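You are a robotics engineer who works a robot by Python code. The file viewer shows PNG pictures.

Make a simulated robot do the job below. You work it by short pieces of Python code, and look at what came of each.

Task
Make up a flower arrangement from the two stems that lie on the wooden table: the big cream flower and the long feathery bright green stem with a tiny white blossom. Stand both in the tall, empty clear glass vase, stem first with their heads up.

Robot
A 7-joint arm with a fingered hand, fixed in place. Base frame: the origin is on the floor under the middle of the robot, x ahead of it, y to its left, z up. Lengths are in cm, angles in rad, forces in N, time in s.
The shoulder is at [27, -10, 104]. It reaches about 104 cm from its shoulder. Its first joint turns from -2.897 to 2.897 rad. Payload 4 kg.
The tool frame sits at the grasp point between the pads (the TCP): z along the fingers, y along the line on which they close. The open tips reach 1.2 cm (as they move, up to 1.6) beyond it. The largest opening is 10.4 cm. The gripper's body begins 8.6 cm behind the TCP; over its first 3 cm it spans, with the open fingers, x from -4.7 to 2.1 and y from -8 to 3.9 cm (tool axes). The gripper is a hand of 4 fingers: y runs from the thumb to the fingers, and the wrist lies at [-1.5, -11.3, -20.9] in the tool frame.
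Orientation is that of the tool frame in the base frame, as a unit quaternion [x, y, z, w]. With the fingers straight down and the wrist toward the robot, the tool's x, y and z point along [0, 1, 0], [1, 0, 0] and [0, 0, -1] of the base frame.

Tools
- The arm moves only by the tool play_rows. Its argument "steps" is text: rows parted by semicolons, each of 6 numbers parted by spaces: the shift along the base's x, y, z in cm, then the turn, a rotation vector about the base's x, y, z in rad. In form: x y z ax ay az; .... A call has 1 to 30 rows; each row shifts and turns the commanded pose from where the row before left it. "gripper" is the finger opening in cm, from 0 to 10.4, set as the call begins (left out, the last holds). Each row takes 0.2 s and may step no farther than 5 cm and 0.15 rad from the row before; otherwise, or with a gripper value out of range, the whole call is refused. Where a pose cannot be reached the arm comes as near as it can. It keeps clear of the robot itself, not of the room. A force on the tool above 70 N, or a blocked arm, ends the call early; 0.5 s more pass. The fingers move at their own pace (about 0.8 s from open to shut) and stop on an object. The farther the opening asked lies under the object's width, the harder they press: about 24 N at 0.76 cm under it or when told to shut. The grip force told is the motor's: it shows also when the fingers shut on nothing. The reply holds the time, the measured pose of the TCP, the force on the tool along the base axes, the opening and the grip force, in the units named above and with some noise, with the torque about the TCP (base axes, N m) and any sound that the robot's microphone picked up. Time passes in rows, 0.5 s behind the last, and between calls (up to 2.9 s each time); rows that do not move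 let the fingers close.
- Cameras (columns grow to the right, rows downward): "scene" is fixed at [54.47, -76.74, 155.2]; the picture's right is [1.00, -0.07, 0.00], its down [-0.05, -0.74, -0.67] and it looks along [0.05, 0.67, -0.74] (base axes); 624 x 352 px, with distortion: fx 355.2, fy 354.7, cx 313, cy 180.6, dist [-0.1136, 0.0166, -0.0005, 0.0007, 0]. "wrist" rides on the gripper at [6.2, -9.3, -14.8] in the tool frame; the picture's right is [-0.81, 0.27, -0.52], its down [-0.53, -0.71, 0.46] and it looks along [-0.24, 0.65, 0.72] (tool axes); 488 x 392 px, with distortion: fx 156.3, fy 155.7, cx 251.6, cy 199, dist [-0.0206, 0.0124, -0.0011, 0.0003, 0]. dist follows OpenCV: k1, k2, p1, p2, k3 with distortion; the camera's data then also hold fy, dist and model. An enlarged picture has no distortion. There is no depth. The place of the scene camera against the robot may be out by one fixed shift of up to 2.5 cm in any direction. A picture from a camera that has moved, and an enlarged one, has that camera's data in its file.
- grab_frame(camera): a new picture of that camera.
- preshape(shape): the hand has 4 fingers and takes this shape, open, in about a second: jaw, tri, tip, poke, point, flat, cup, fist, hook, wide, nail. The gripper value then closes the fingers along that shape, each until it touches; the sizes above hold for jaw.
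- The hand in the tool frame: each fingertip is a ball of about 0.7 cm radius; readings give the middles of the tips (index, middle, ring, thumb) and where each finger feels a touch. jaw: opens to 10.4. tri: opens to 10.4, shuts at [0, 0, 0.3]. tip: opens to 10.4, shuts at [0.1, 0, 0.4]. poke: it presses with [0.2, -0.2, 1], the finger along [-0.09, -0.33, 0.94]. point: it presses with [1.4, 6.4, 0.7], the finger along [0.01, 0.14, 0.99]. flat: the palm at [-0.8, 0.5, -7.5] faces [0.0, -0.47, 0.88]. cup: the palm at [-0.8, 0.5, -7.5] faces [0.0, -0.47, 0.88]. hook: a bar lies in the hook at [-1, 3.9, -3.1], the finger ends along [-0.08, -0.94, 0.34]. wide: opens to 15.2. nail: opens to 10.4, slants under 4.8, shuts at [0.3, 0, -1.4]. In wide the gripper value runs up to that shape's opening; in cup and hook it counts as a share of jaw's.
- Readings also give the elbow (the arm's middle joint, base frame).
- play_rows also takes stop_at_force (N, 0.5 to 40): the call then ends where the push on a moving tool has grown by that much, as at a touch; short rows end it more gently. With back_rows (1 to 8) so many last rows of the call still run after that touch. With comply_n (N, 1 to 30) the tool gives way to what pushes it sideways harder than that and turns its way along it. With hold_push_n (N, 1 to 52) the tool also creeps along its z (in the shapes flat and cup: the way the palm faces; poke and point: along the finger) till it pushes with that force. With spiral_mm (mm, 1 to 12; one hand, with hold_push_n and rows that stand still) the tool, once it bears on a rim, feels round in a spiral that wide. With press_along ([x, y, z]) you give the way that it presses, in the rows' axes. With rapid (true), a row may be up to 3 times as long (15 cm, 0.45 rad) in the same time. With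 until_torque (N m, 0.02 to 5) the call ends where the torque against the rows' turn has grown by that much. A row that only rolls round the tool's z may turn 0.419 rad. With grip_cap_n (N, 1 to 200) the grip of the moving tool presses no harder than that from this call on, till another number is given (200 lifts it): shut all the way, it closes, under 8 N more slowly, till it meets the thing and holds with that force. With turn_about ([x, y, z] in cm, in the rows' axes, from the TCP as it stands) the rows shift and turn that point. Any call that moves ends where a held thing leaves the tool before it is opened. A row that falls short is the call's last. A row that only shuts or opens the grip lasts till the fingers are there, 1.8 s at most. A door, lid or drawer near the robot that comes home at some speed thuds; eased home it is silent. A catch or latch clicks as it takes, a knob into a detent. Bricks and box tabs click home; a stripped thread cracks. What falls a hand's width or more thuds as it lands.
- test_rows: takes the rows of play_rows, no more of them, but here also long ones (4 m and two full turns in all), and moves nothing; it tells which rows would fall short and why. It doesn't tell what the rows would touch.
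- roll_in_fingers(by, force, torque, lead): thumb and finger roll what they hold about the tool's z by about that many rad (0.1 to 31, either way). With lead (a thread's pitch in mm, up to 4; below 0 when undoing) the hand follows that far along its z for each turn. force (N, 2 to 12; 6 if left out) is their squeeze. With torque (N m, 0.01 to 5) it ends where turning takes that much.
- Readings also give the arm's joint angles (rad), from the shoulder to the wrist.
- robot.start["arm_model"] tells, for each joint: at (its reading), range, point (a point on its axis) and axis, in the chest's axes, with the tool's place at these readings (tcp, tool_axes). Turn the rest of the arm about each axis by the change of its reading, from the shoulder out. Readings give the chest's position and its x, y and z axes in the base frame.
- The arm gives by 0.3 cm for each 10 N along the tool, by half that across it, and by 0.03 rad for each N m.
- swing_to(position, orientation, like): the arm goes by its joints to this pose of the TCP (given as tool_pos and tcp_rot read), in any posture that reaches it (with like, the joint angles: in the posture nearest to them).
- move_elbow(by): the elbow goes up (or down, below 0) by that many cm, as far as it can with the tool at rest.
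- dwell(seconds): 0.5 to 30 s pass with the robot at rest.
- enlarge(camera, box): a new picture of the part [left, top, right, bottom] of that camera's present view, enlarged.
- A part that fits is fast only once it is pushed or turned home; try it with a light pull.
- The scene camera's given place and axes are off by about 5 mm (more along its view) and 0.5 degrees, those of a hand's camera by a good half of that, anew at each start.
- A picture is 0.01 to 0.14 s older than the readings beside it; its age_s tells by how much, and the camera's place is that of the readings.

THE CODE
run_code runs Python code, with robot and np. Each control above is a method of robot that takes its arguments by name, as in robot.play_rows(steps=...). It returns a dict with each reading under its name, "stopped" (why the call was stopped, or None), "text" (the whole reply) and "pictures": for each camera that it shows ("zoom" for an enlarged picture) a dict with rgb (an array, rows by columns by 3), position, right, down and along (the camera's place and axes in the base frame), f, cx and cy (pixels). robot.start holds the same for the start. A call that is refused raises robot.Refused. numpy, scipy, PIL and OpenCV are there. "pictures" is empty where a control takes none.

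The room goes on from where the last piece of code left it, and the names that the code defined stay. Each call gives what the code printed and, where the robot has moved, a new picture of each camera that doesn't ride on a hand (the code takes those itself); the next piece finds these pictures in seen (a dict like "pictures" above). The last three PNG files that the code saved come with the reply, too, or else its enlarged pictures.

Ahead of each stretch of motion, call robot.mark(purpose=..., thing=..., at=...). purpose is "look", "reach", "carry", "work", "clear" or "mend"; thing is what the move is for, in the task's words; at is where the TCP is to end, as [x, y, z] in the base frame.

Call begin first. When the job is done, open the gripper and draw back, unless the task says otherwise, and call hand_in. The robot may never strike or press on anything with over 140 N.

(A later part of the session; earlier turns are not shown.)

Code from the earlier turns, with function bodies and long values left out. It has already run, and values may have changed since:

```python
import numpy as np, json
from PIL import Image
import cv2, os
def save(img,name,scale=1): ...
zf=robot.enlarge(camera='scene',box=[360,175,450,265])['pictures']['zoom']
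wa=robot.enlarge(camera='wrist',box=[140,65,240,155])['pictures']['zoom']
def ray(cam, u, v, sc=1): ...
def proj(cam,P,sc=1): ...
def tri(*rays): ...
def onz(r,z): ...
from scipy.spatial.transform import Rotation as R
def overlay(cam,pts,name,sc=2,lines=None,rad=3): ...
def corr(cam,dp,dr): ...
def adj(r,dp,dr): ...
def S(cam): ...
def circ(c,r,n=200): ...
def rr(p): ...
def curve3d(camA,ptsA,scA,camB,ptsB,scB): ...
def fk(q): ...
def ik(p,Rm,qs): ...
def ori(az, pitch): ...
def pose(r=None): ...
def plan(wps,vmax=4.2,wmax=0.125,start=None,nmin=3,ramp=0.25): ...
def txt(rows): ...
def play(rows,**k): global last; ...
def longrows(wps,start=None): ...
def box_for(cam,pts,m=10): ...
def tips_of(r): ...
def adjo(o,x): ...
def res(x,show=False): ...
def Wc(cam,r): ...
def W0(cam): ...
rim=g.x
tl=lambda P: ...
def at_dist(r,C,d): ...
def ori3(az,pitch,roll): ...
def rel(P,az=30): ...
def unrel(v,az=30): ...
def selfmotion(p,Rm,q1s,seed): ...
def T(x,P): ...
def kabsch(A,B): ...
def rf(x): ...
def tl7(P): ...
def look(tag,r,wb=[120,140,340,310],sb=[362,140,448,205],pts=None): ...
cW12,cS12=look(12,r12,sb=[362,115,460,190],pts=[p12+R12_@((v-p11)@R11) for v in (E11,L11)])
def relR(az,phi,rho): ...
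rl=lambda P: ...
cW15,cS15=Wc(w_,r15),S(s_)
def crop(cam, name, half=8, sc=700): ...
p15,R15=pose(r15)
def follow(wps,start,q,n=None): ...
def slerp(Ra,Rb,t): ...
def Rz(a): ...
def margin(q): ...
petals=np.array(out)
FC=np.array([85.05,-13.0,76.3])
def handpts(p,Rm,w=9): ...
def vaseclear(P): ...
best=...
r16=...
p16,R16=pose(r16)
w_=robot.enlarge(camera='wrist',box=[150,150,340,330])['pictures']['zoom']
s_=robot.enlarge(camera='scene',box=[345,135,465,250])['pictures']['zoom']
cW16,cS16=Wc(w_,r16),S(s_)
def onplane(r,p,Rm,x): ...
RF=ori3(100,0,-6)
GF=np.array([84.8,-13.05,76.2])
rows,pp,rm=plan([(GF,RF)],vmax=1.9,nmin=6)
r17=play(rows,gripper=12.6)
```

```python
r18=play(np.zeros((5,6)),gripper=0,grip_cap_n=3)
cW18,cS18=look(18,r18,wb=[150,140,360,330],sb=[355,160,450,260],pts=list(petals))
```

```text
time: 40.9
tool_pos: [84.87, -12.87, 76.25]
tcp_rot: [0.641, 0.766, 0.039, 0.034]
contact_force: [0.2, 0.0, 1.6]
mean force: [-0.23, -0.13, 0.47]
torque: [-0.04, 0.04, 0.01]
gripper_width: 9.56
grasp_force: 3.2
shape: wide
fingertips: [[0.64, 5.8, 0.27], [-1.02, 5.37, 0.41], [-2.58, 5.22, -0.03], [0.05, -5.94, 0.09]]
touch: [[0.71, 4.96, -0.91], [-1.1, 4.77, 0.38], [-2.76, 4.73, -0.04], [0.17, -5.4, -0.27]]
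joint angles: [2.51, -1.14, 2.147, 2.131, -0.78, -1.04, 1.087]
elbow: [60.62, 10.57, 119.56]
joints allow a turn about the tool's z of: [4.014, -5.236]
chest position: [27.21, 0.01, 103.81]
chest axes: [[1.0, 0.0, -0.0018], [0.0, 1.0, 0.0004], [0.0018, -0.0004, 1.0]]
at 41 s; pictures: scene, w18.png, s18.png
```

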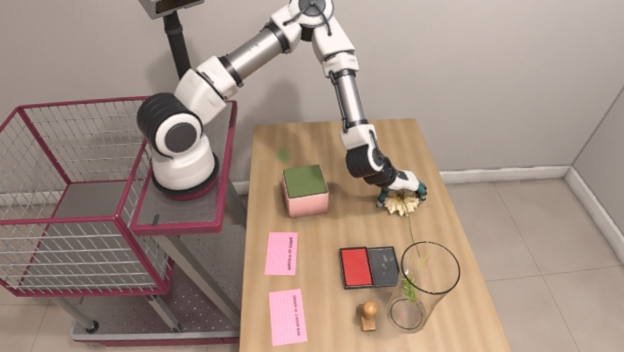

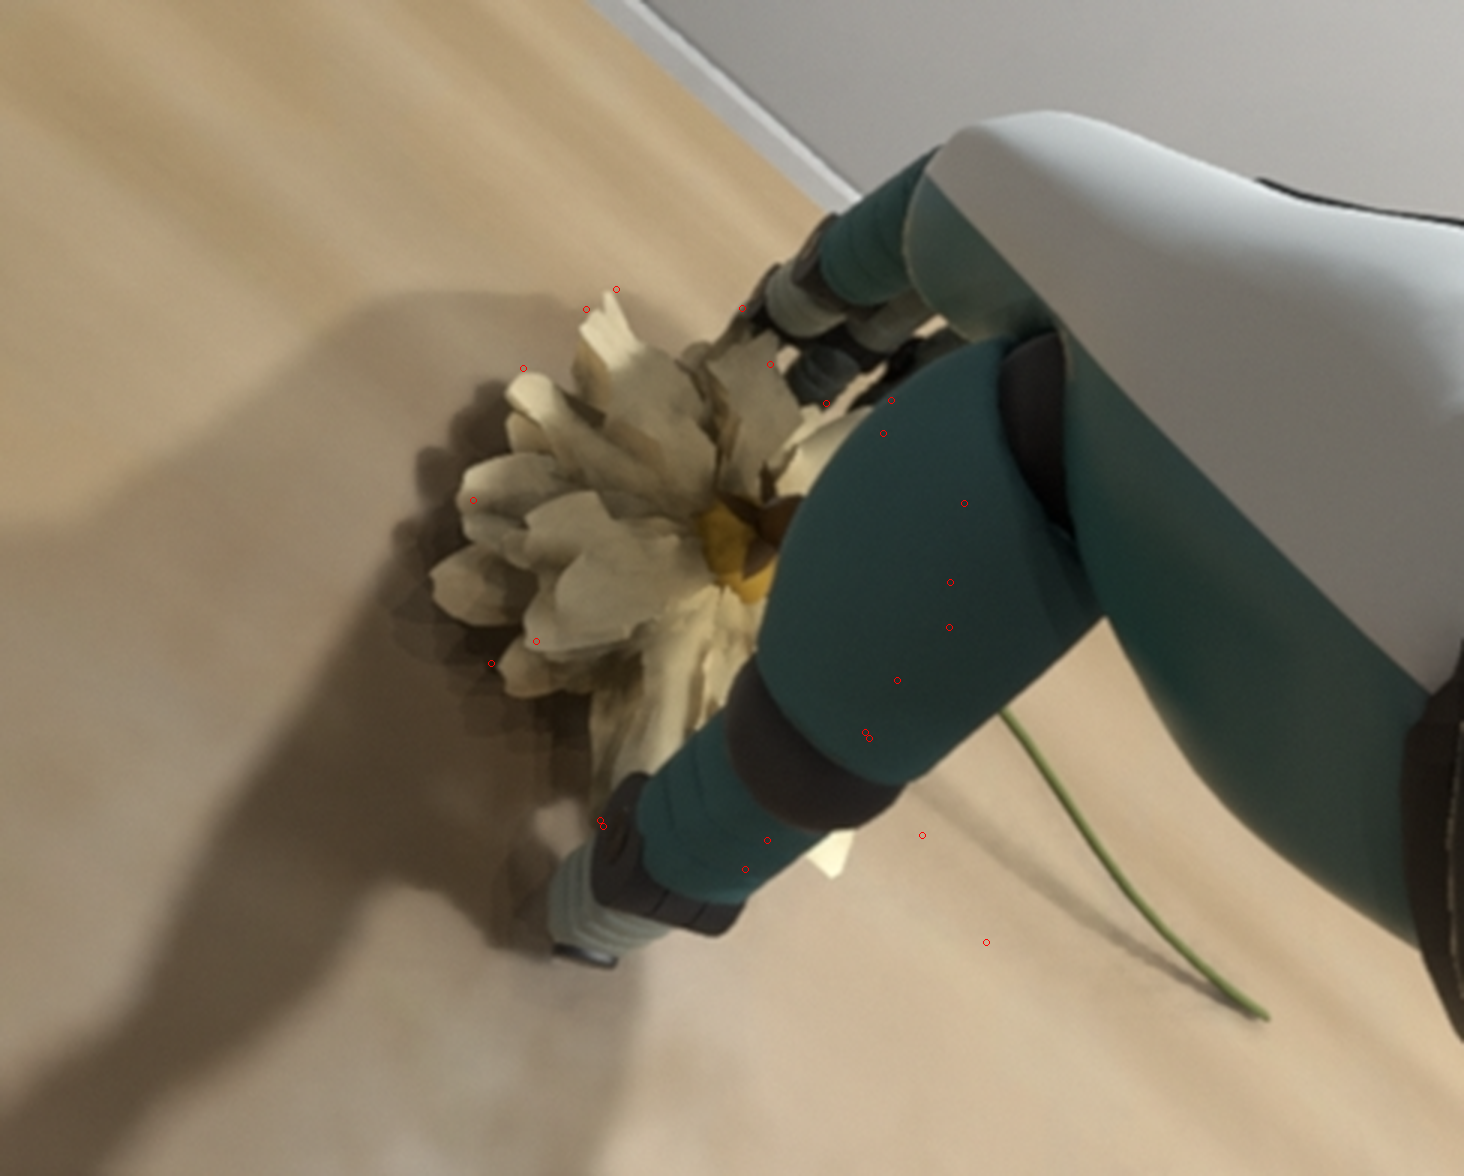

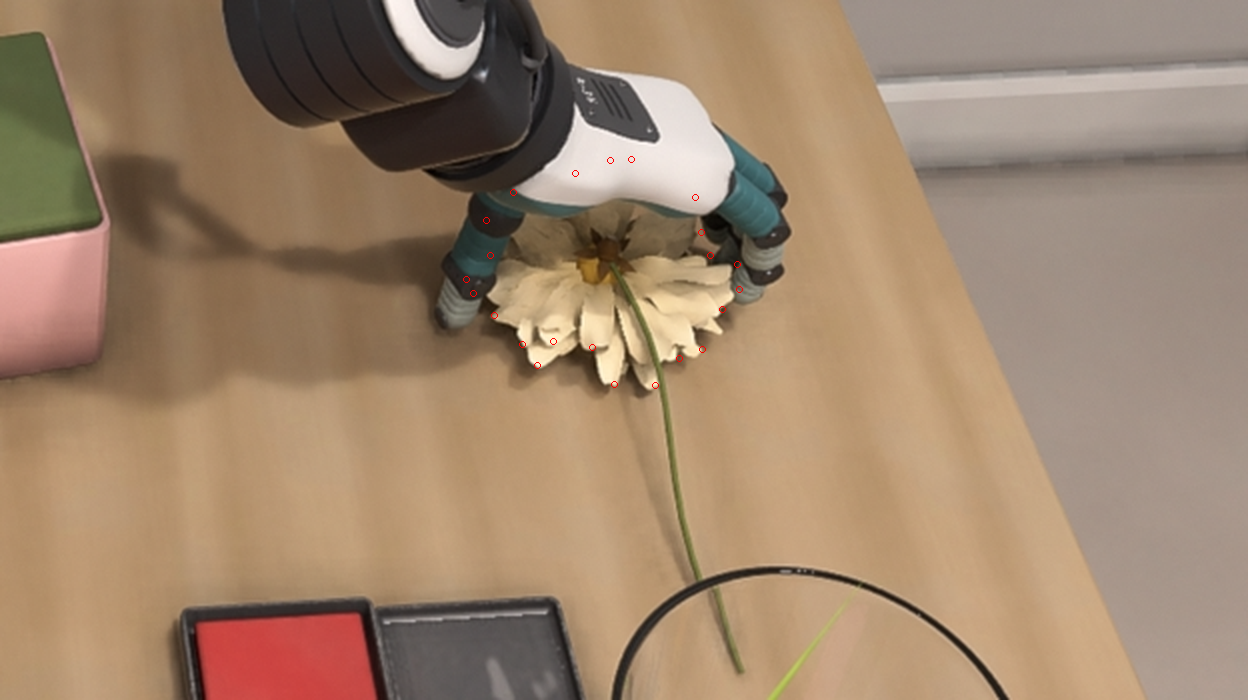

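```python
p18,R18=pose(r18)
fs2=curve3d(cS18,[(618,270),(640,310),(657,360),(668,430),(678,500),(695,560),(718,610),(742,671)],2,W0(wa),[(562,456),(590,475),(620,495),(652,520),(685,557),(715,595),(750,633),(790,672),(835,707)],2)
Ef=tri(ray(cS18,742,671,2),ray(cW18,1268,1018,3)); print(Ef); print(fs2)
fp={'end':(Ef[0]-p18)@R18,'knob':(np.array([85.1,-13.25,78.0])-p18)@R18,'c':(np.array([84.9,-13.05,76.3])-p18)@R18}
for i in (2,3,4,5): fp[f's{i}']=(fs2[i]-p18)@R18
print(fp)
robot.mark(purpose='carry',thing='the big cream flower',at=list(rim[:3]+[0,0,3]))
rows,pp,rm=plan([(p18+[0,0,7],R18)],vmax=1.8,nmin=5)
r19=play(rows); p19,R19=pose(r19)
cW19,cS19=look(19,r19,wb=[150,140,360,330],sb=[355,145,460,250],pts=[p19+R19@v for v in fp.values()])
```

```text
(array([ 86.57, -30.88,  74.17]), [array([-0.12, -0.03, -0.06]), array([0.12, 0.03, 0.06])])
[[ 85.42 -14.04  77.48]
 [ 85.91 -15.98  77.25]
 [ 86.03 -18.4   77.07]
 [ 85.92 -21.24  76.26]
 [ 85.78 -23.98  75.48]
 [ 85.97 -26.32  74.82]
 [ 86.52 -28.16  74.14]
 [ 86.94 -30.48  73.68]]
{'end': array([-18.02,  -1.71,   1.95]), 'knob': array([-0.42,  0.34, -1.72]), 'c': array([-0.18,  0.  , -0.05]), 's2': array([-5.65,  0.25, -0.79]), 's3': array([-8.43, -0.44, -0.04]), 's4': array([-11.1 ,  -1.14,   0.68]), 's5': array([-13.43,  -1.43,   1.32])}
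time: 42.6
tool_pos: [84.87, -13.09, 83.05]
tcp_rot: [0.641, 0.766, 0.039, 0.034]
contact_force: [-0.3, -0.3, 0.0]
torque: [0.01, 0.01, 0.02]
gripper_width: 7.96
grasp_force: 0.0
shape: wide
fingertips: [[0.59, 4.79, 0.36], [-1.13, 4.28, 0.38], [-2.66, 4.7, 0.02], [-0.07, -5.06, 0.32]]
joint angles: [2.468, -0.993, 2.059, 2.154, -0.944, -0.986, 1.161]
elbow: [57.91, 10.02, 125.25]
joints allow a turn about the tool's z of: [4.014, -5.411]
chest position: [27.21, 0.01, 103.81]
chest axes: [[1.0, 0.0, -0.0019], [0.0, 1.0, 0.0004], [0.0019, -0.0004, 1.0]]
stopped in row 5: the held thing left the tool; the commanded pose is now the measured one
at 44 s; pictures: scene, w19.png, s19.png
```

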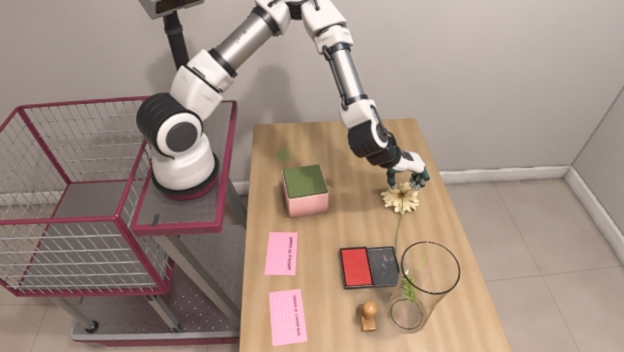

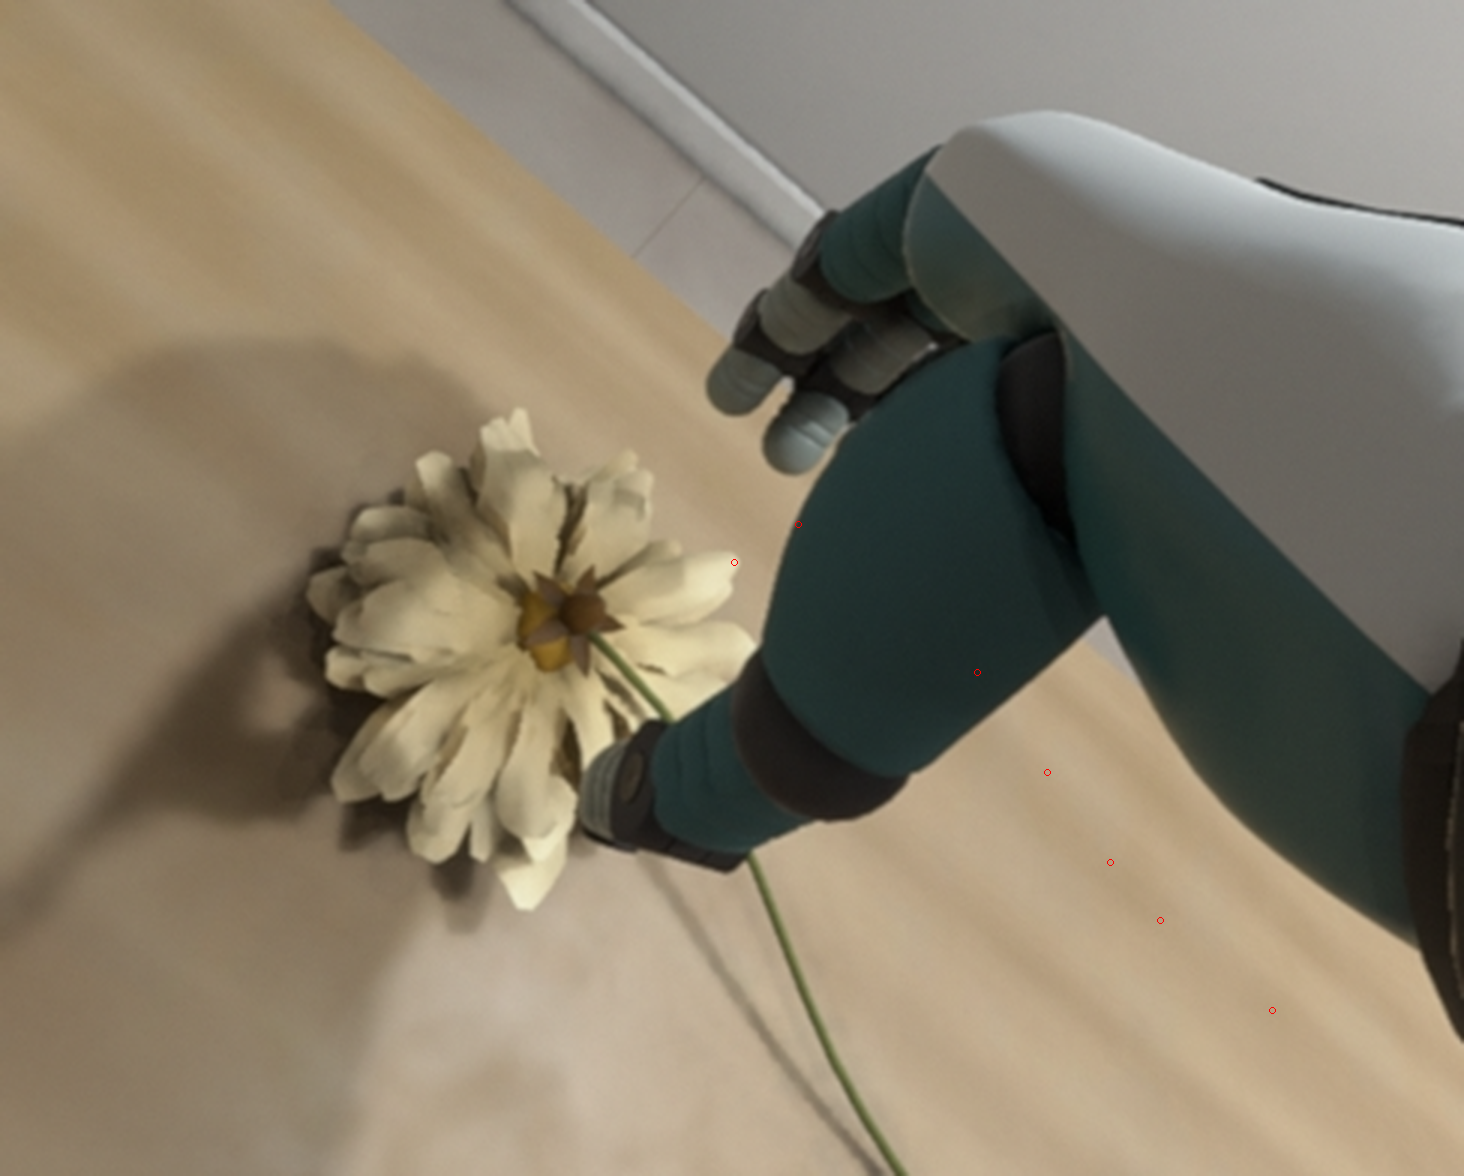

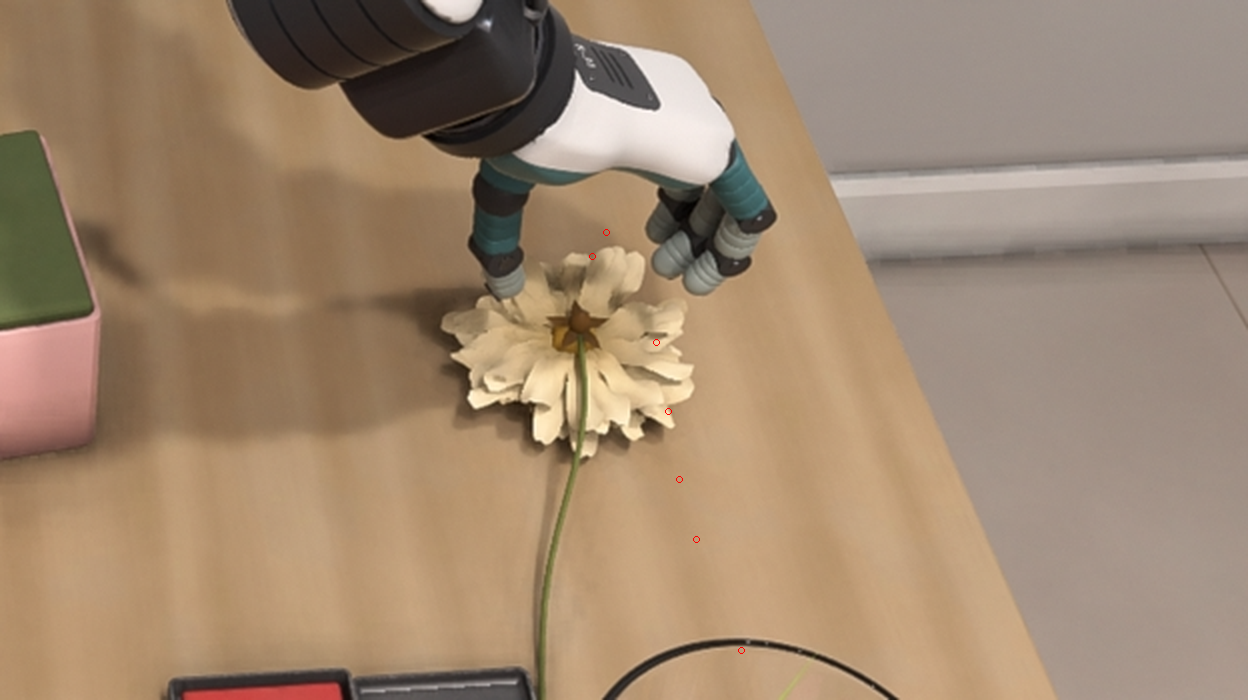

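```python
w_=robot.enlarge(camera='wrist',box=[185,190,275,290])['pictures']['zoom']; s_=robot.enlarge(camera='scene',box=[372,176,430,222])['pictures']['zoom']
cW20,cS20=Wc(w_,r19),S(s_)
save(w_['rgb'],'w20.png',3); save(s_['rgb'],'s20.png',3)
w_=robot.enlarge(camera='wrist',box=[170,190,360,392])['pictures']['zoom']; s_=robot.enlarge(camera='scene',box=[360,176,440,270])['pictures']['zoom']
cW21,cS21=Wc(w_,r19),S(s_)
Image.fromarray(np.hstack([cv2.resize(w_['rgb'],None,fx=2,fy=2),np.pad(cv2.resize(s_['rgb'],None,fx=2,fy=2),((0,84),(0,0),(0,0)))])).save('b21.png')
```

```text
at 45 s; pictures: w20.png, s20.png
```

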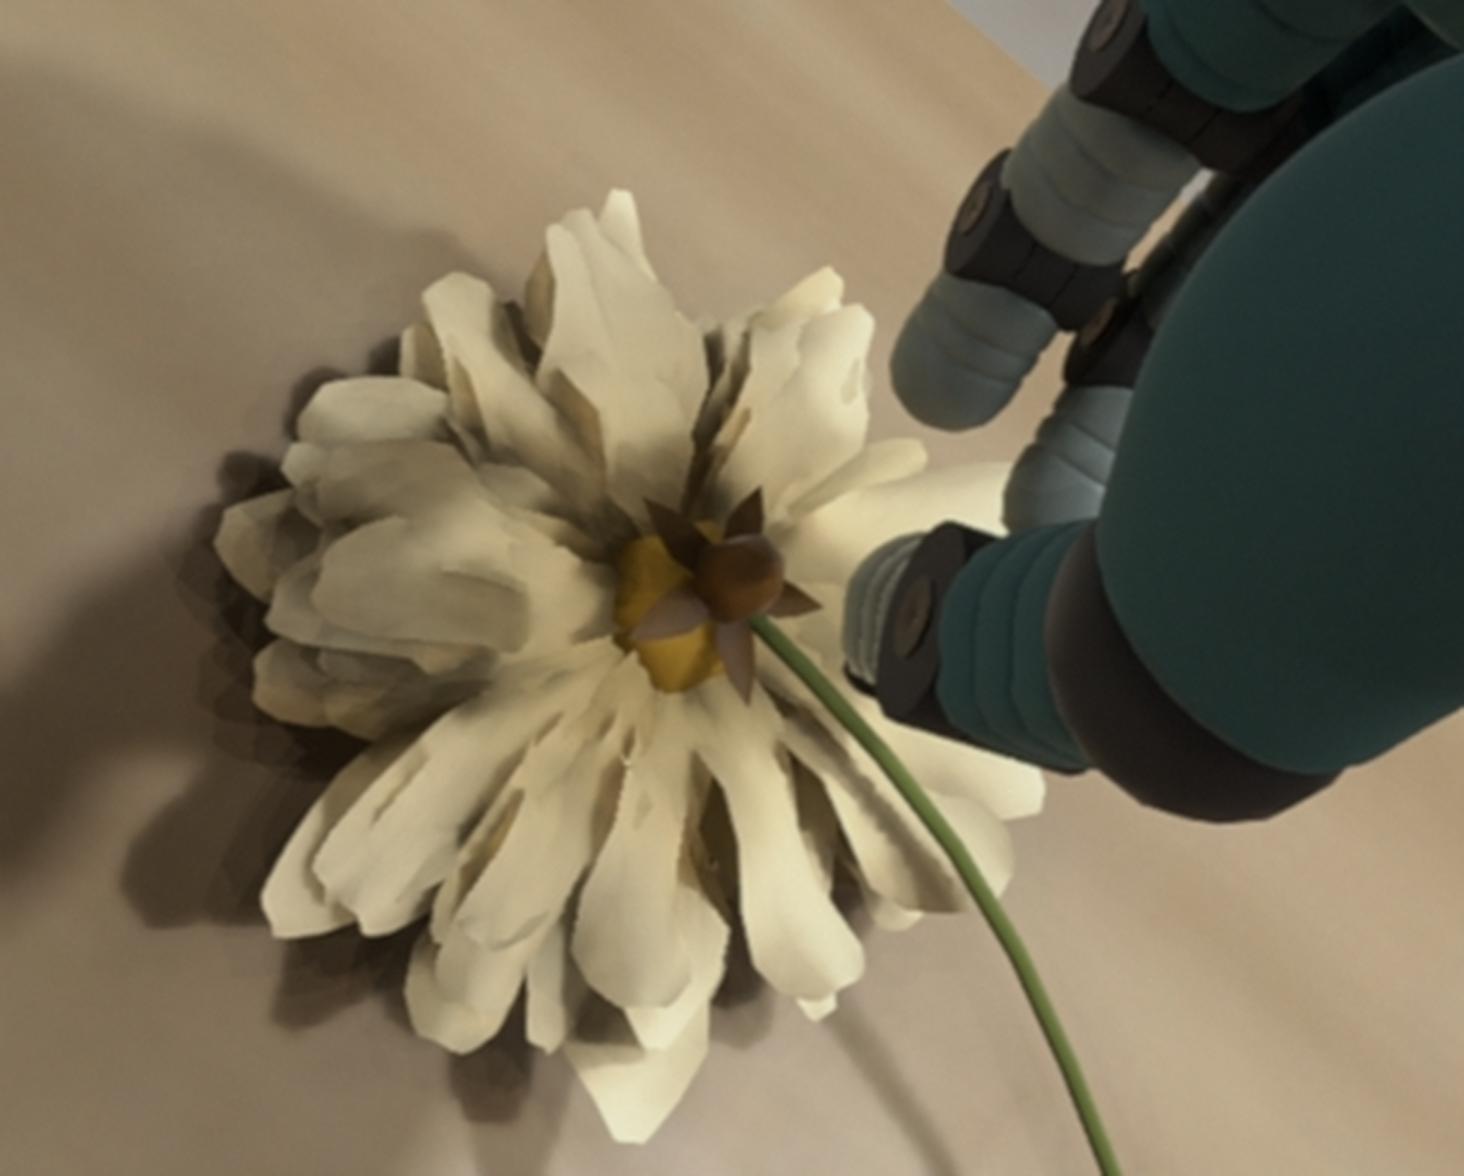

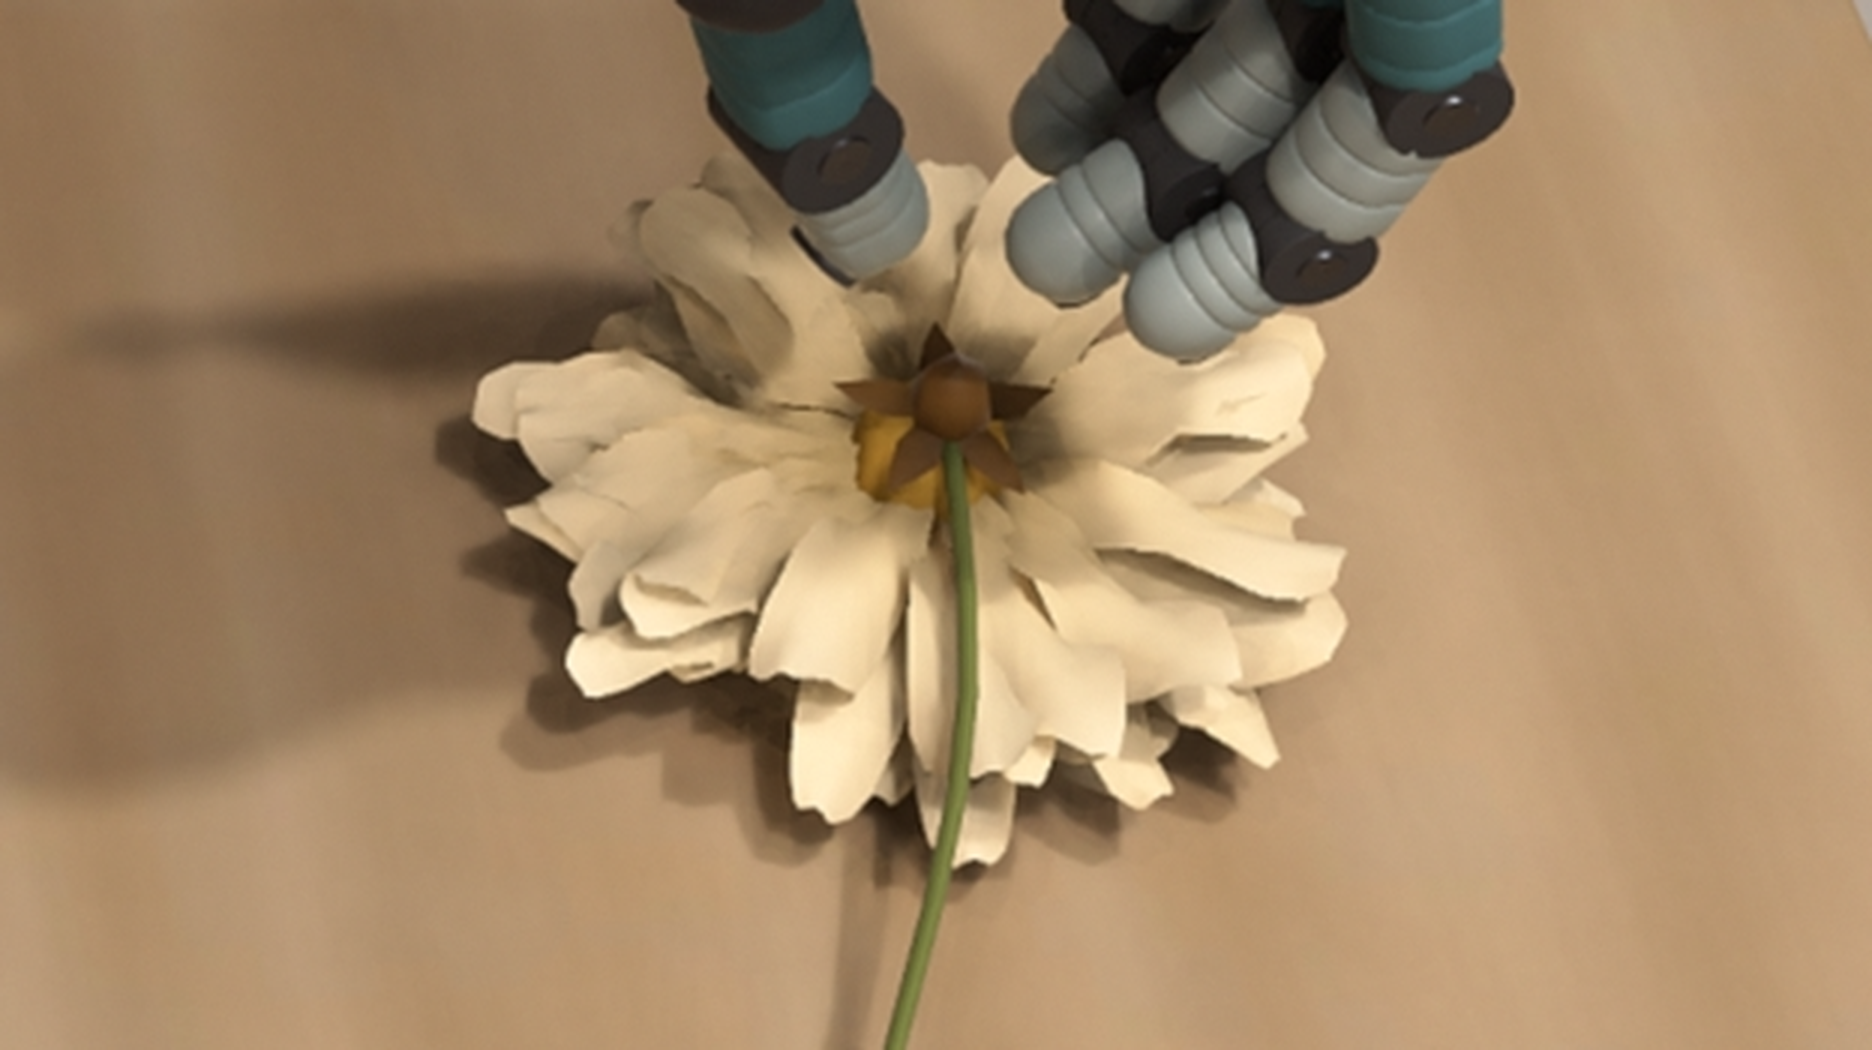

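```python
m20={'knob':((951,400),(738,577)),'M':((474,420),(275,935)),'Mb':((482,378),(264,895)),'Mu':((520,440),(366,936)),'Mu2':((522,380),(316,868)),'N':((508,515),(460,1052)),'Nu':((540,500),(495,950)),'K':((583,628),(545,1052)),'J':((590,696),(640,1142)),'Jb':((567,662),(615,1138)),'Ju':((645,636),(655,1048)),'Ju2':((625,585),(640,1008)),'I':((836,822),(818,1019)),'Iu':((752,672),(790,995)),'Q':((650,210),(316,600)),'Ql':((597,335),(255,690)),'Ql2':((612,230),(217,545)),'B':((1323,345),(830,268)),'B2':((1310,380),(862,308)),'G':((1305,435),(922,450)),'H':((1118,755),(1042,800))}
PF={}
for k,(a,b) in m20.items():
    PF[k],e=tri(ray(cS20,*a,3),ray(cW20,*b,3))
kn=PF['knob']
for k,(a,b) in m20.items():
    e=tri(ray(cS20,*a,3),ray(cW20,*b,3))[1]; v=PF[k]-kn
    print(k,PF[k],round(2*np.linalg.norm(e[0]),2),'az',round(np.degrees(np.arctan2(v[1],v[0]))%360),'r',round(np.hypot(v[0],v[1]),2))
old={'knob':[85.24,-13.22,78.0],'M':[79.51,-13.26,76.1],'N':[80.17,-15.36,76.56],'J':[81.51,-17.54,75.92],'B':[89.47,-10.52,77.79]}
Rof,tof=kabsch(np.array(list(old.values())),np.array([PF[k] for k in old])); print(Rof.as_rotvec()*57.3, Rof.apply(np.array(list(old.values())))+tof-np.array([PF[k] for k in old]))
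newp=lambda P:Rof.apply(P)+tof
touch18=np.array(r18['touch'])@R18.T+p18
print('touch',newp(touch18)); print('petals',newp(petals)); print('C',newp([90.26,-14.34,77.81]),'end',newp([86.49,-30.87,74.21]))
save(cS21['rgb'],'s21.png',2)
```

```text
knob [ 85.54 -12.35  77.74] 0.12 az 0 r 0.0
M [ 80.08 -10.57  75.7 ] 0.18 az 162 r 5.74
Mb [ 80.2  -10.19  76.08] 0.19 az 158 r 5.75
Mu [ 80.45 -11.31  76.13] 0.2 az 168 r 5.19
Mu2 [ 80.63 -10.44  76.29] 0.19 az 159 r 5.26
N [ 79.98 -12.76  76.43] 0.16 az 184 r 5.57
Nu [ 80.69 -12.49  76.46] 0.35 az 182 r 4.85
K [ 80.86 -13.81  75.36] 0.21 az 197 r 4.89
J [ 80.6  -15.16  75.7 ] 0.24 az 210 r 5.68
Jb [ 80.37 -14.8   75.97] 0.19 az 205 r 5.72
Ju [ 81.31 -14.66  76.21] 0.28 az 209 r 4.82
Ju2 [ 81.22 -14.15  76.67] 0.01 az 203 r 4.68
I [ 83.38 -16.76  74.88] 0.51 az 244 r 4.91
Iu [ 82.42 -15.65  76.65] 0.18 az 227 r 4.54
Q [82.46 -8.62 77.35] 0.32 az 130 r 4.83
Ql [82.15 -8.78 75.14] 0.16 az 133 r 4.92
Ql2 [82.73 -7.41 75.74] 0.22 az 120 r 5.68
B [ 90.78 -11.23  77.17] 0.01 az 12 r 5.36
B2 [ 90.4  -11.92  77.33] 0.04 az 5 r 4.89
G [ 89.38 -13.53  77.76] 0.99 az 343 r 4.03
H [ 86.41 -17.51  76.94] 0.37 az 280 r 5.24
[ -2.61   1.17 -19.7 ] [[ 0.09 -0.   -0.13]
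 [ 0.08  0.04  0.09]
 [ 0.11  0.05 -0.09]
 [-0.01 -0.08  0.08]
 [-0.27 -0.01  0.05]]
touch [[ 90.27 -12.01  77.13]
 [ 89.88 -13.84  75.92]
 [ 89.54 -15.44  76.41]
 [ 80.04 -10.91  75.66]]
petals [[ 88.66  -7.85  76.71]
 [ 89.4   -8.29  76.85]
 [ 90.67 -11.18  76.95]
 [ 90.27 -12.48  76.27]
 [ 89.68 -13.84  76.63]
 [ 89.99 -15.08  77.39]
 [ 89.87 -15.68  76.49]
 [ 87.94 -16.86  77.67]
 [ 86.82 -17.59  76.45]
 [ 85.76 -17.54  76.4 ]
 [ 85.05 -17.52  74.82]
 [ 83.59 -16.76  74.76]
 [ 83.07 -15.51  76.  ]
 [ 79.63 -16.32  77.83]
 [ 81.   -15.37  77.49]
 [ 80.92 -13.88  75.33]
 [ 80.09 -12.72  76.35]
 [ 80.5  -10.72  75.18]
 [ 80.22 -10.41  75.9 ]
 [ 82.67  -8.69  74.21]
 [ 82.23  -8.44  76.56]
 [ 84.49  -7.12  75.77]
 [ 87.47  -7.28  75.77]]
C [ 89.97 -15.1   77.41] end [ 80.76 -29.52  74.66]
at 45 s; pictures: s21.png
```

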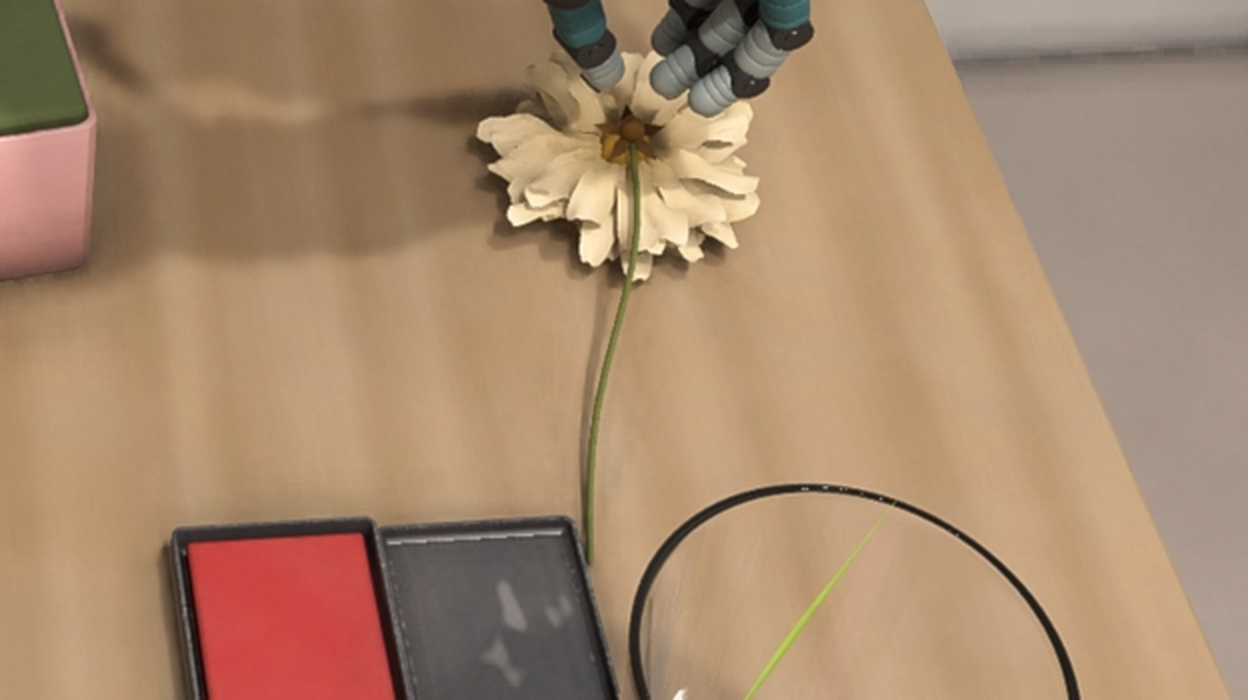

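```python
RF=ori3(86,0,-10.5); GF=np.array([85.2,-12.12,76.16])
def pad_(c): return c
rows,pp,rm=plan([(GF+[0,-0.15,5.2],ori3(88,0,-10)),(GF,RF)],vmax=1.4,wmax=0.06,ramp=0.3); print(len(rows),pp)
Rv=Rz(-32-74)@R.from_rotvec(np.pi/2*np.array([np.sin(np.radians(74)),-np.cos(np.radians(74)),0])).as_matrix()@RF
ex=longrows([(GF+[0,0,8],RF),([84,-24,104],slerp(RF,Rv,0.5)),(rim[:3]+[0,0,20],Rv),(rim[:3]+[0,0,2],Rv)],start=(GF,RF))
t=robot.test_rows(steps=txt(np.r_[rows,ex]))['text'].split('\n')[0]; print(t)
if 'row 1,' not in t and (t.startswith('every') or True):
    robot.mark(purpose='mend',thing='the big cream flower',at=list(GF))
    r22=play(rows,gripper=13.0)
    print(tips_of(r22))
    cW22,cS22=look(22,r22,wb=[150,140,360,330],sb=[355,160,450,260],pts=list(PF.values()))
```

```text
10 [[ 84.87 -13.09  83.05]
 [ 84.9  -13.01  82.98]
 [ 84.97 -12.85  82.84]
 [ 85.06 -12.62  82.55]
 [ 85.14 -12.42  82.08]
 [ 85.2  -12.27  81.36]
 [ 85.23 -12.18  80.34]
 [ 85.23 -12.13  79.06]
 [ 85.22 -12.12  77.64]
 [ 85.21 -12.12  76.65]
 [ 85.2  -12.12  76.16]]
every row is in reach
time: 47.5
tool_pos: [85.18, -11.99, 76.3]
tcp_rot: [0.729, 0.678, 0.065, 0.067]
contact_force: [0.7, -0.4, -0.9]
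torque: [0.03, -0.02, 0.0]
gripper_width: 12.99
grasp_force: 0.1
shape: wide
fingertips: [[0.64, 7.05, -0.45], [-1.15, 7.16, -0.42], [-2.82, 7.18, -0.8], [-0.01, -7.26, -0.61]]
joint angles: [2.395, -1.168, 2.147, 2.19, -0.518, -0.911, 1.185]
elbow: [58.6, 14.68, 118.64]
joints allow a turn about the tool's z of: [3.84, -5.411]
chest position: [27.21, 0.02, 103.81]
chest axes: [[1.0, 0.0, -0.0019], [0.0, 1.0, 0.0003], [0.0019, -0.0003, 1.0]]
[[ 92.05 -11.85  78.05]
 [ 92.04 -13.64  78.04]
 [ 91.86 -15.31  78.41]
 [ 77.95 -11.48  75.55]]
at 47 s; pictures: scene, w22.png, s22.png
```

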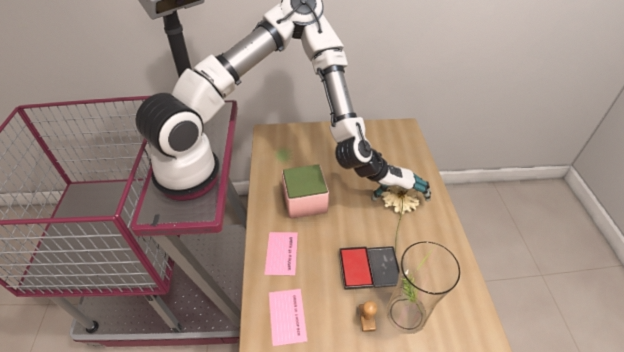

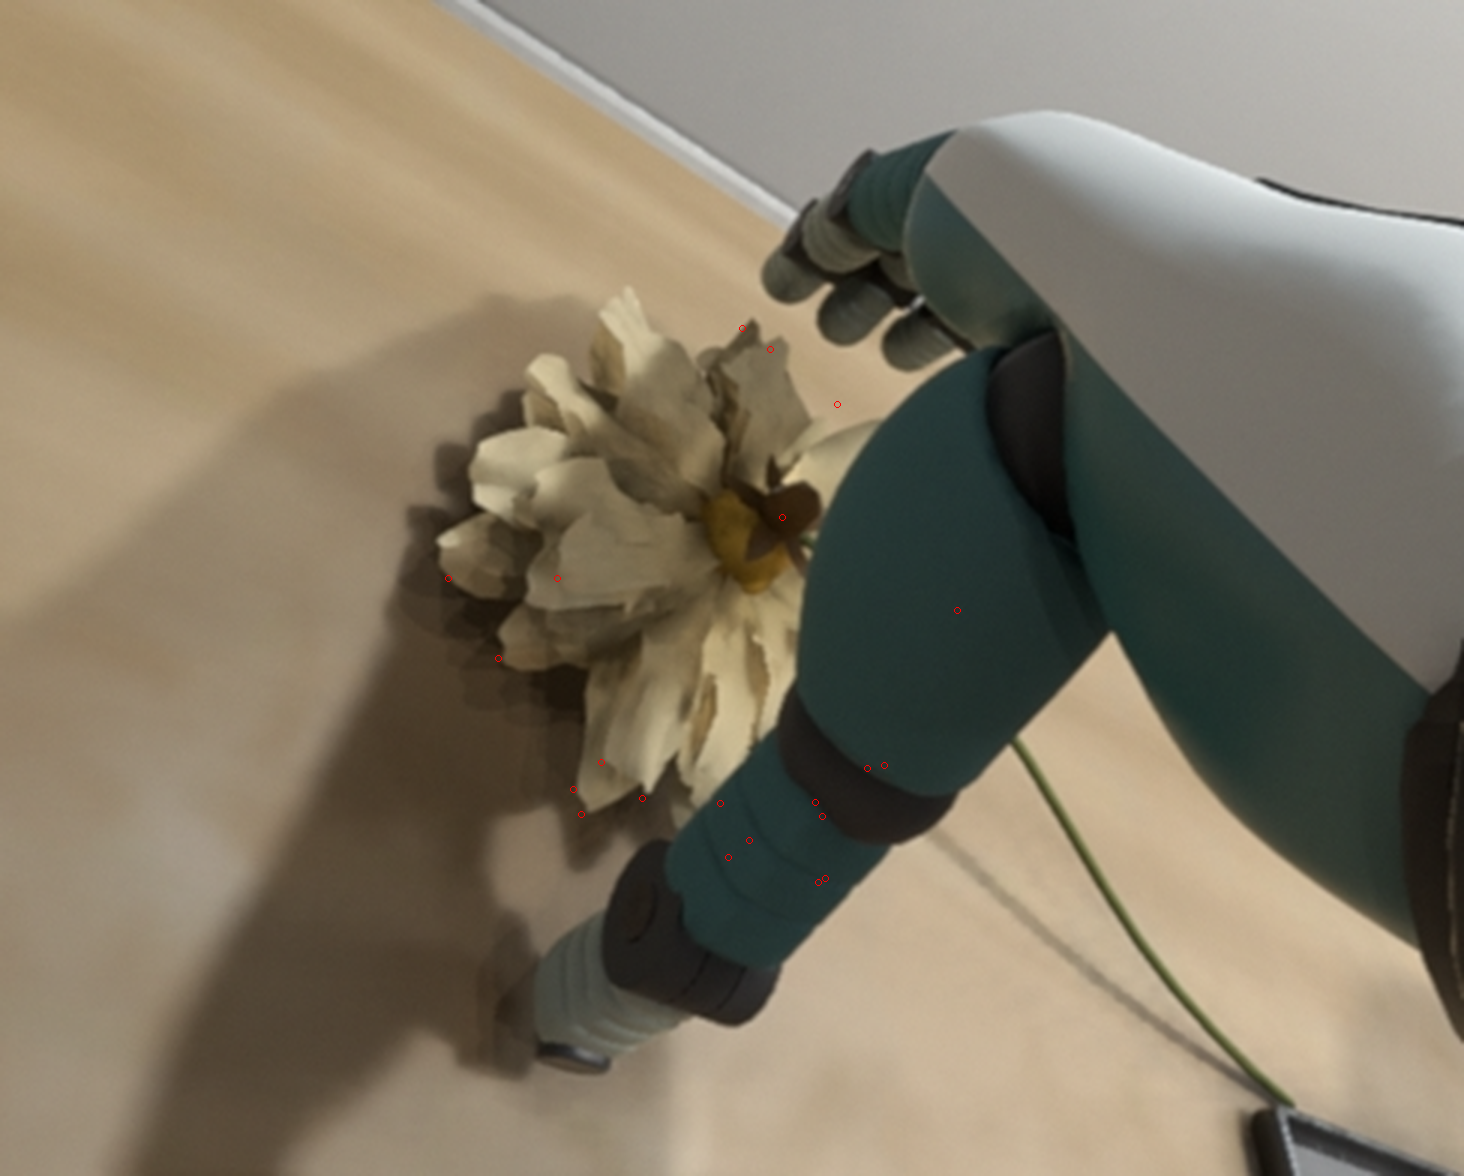

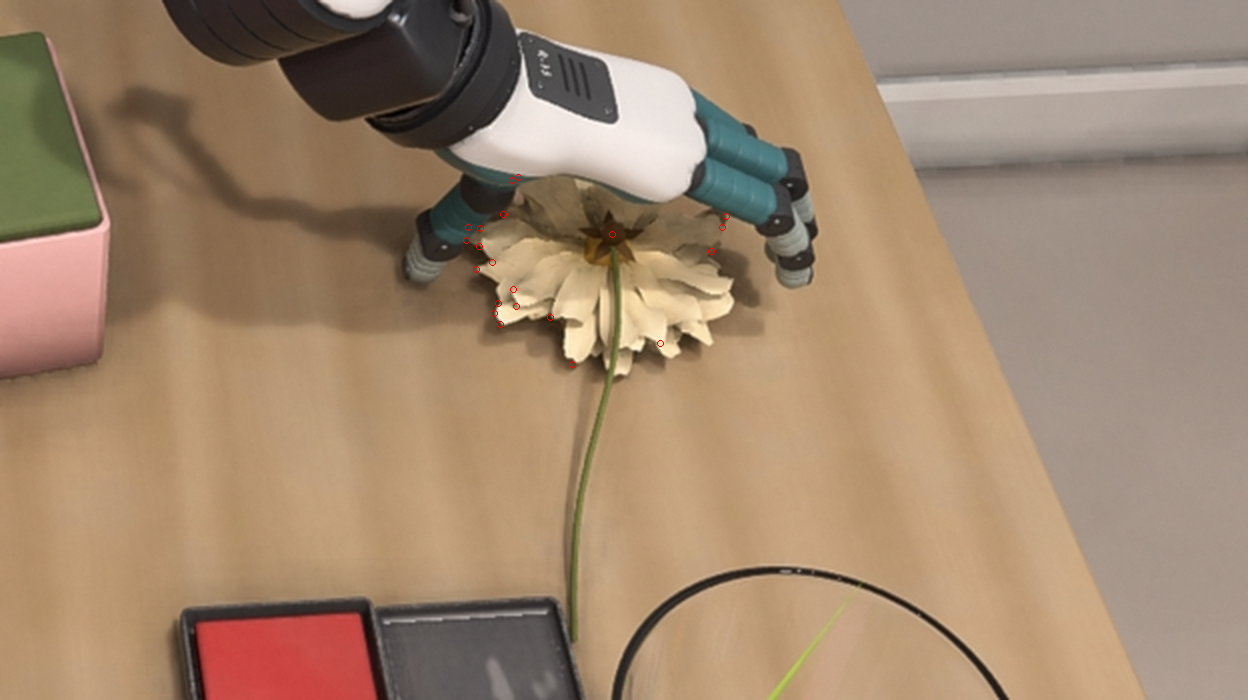

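```python
p22,R22=pose(r22)
for k,b in [('knob',(796,511)),('M',(590,812)),('Mb',(577,782)),('Mu',(647,792)),('B',(752,320)),('B2',(782,340))]:
    P,e=tri(ray(cS20,*m20[k][0],3),ray(cW22,*b,3)); print(k,P,P-PF[k],(P-p22)@R22,round(2*np.linalg.norm(e[0]),2))
print('N',(PF['N']-p22)@R22)
```

```text
knob [ 85.55 -12.47  77.98] [ 0.02 -0.12  0.23] [-0.44  0.71 -1.57] 0.09
M [ 80.13 -10.65  75.81] [ 0.05 -0.07  0.11] [ 0.98 -5.14 -0.47] 0.02
Mb [ 80.29 -10.2   76.12] [ 0.09 -0.01  0.04] [ 1.43 -4.95 -0.75] 0.02
Mu [ 80.54 -11.33  76.19] [ 0.09 -0.02  0.06] [ 0.32 -4.62 -0.76] 0.0
B [ 90.77 -11.32  77.4 ] [-0.01 -0.09  0.23] [ 1.08  5.64 -0.05] 0.2
B2 [ 90.38 -12.03  77.61] [-0.02 -0.12  0.27] [ 0.34  5.35 -0.32] 0.26
N [-1.14 -5.02 -1.08]
at 47 s; pictures: none, as the robot has not moved
```

```python
rows=np.zeros((6,6)); rows[0,:3]=[0,-0.17,-0.1]
r23=play(rows,gripper=0,grip_cap_n=4)
print(tips_of(r23))
cW23,cS23=look(23,r23,wb=[150,140,360,330],sb=[355,160,450,260],pts=list(PF.values()))
```

```text
time: 49.1
tool_pos: [85.23, -12.18, 76.13]
tcp_rot: [0.729, 0.678, 0.065, 0.066]
contact_force: [-0.5, -1.0, 2.1]
mean force: [-0.14, -0.25, 0.4]
torque: [0.02, 0.01, 0.02]
gripper_width: 9.99
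grasp_force: 4.5
shape: wide
fingertips: [[0.58, 5.83, 0.39], [-1.09, 5.31, 0.35], [-2.69, 5.17, 0.12], [-0.06, -6.34, -0.03]]
touch: [[0.71, 4.86, -0.61], [-1.05, 4.77, 0.32], -, [0.25, -5.5, -0.68]]
joint angles: [2.398, -1.169, 2.147, 2.189, -0.52, -0.915, 1.183]
elbow: [58.63, 14.29, 118.56]
joints allow a turn about the tool's z of: [3.84, -5.411]
chest position: [27.21, 0.02, 103.81]
chest axes: [[1.0, 0.0, -0.0018], [0.0, 1.0, 0.0003], [0.0018, -0.0003, 1.0]]
[[ 91.06 -12.02  76.82]
 [ 90.42 -13.65  76.76]
 [ 90.13 -15.23  76.95]
 [ 79.01 -11.79  74.99]]
at 49 s; pictures: scene, w23.png, s23.png
```

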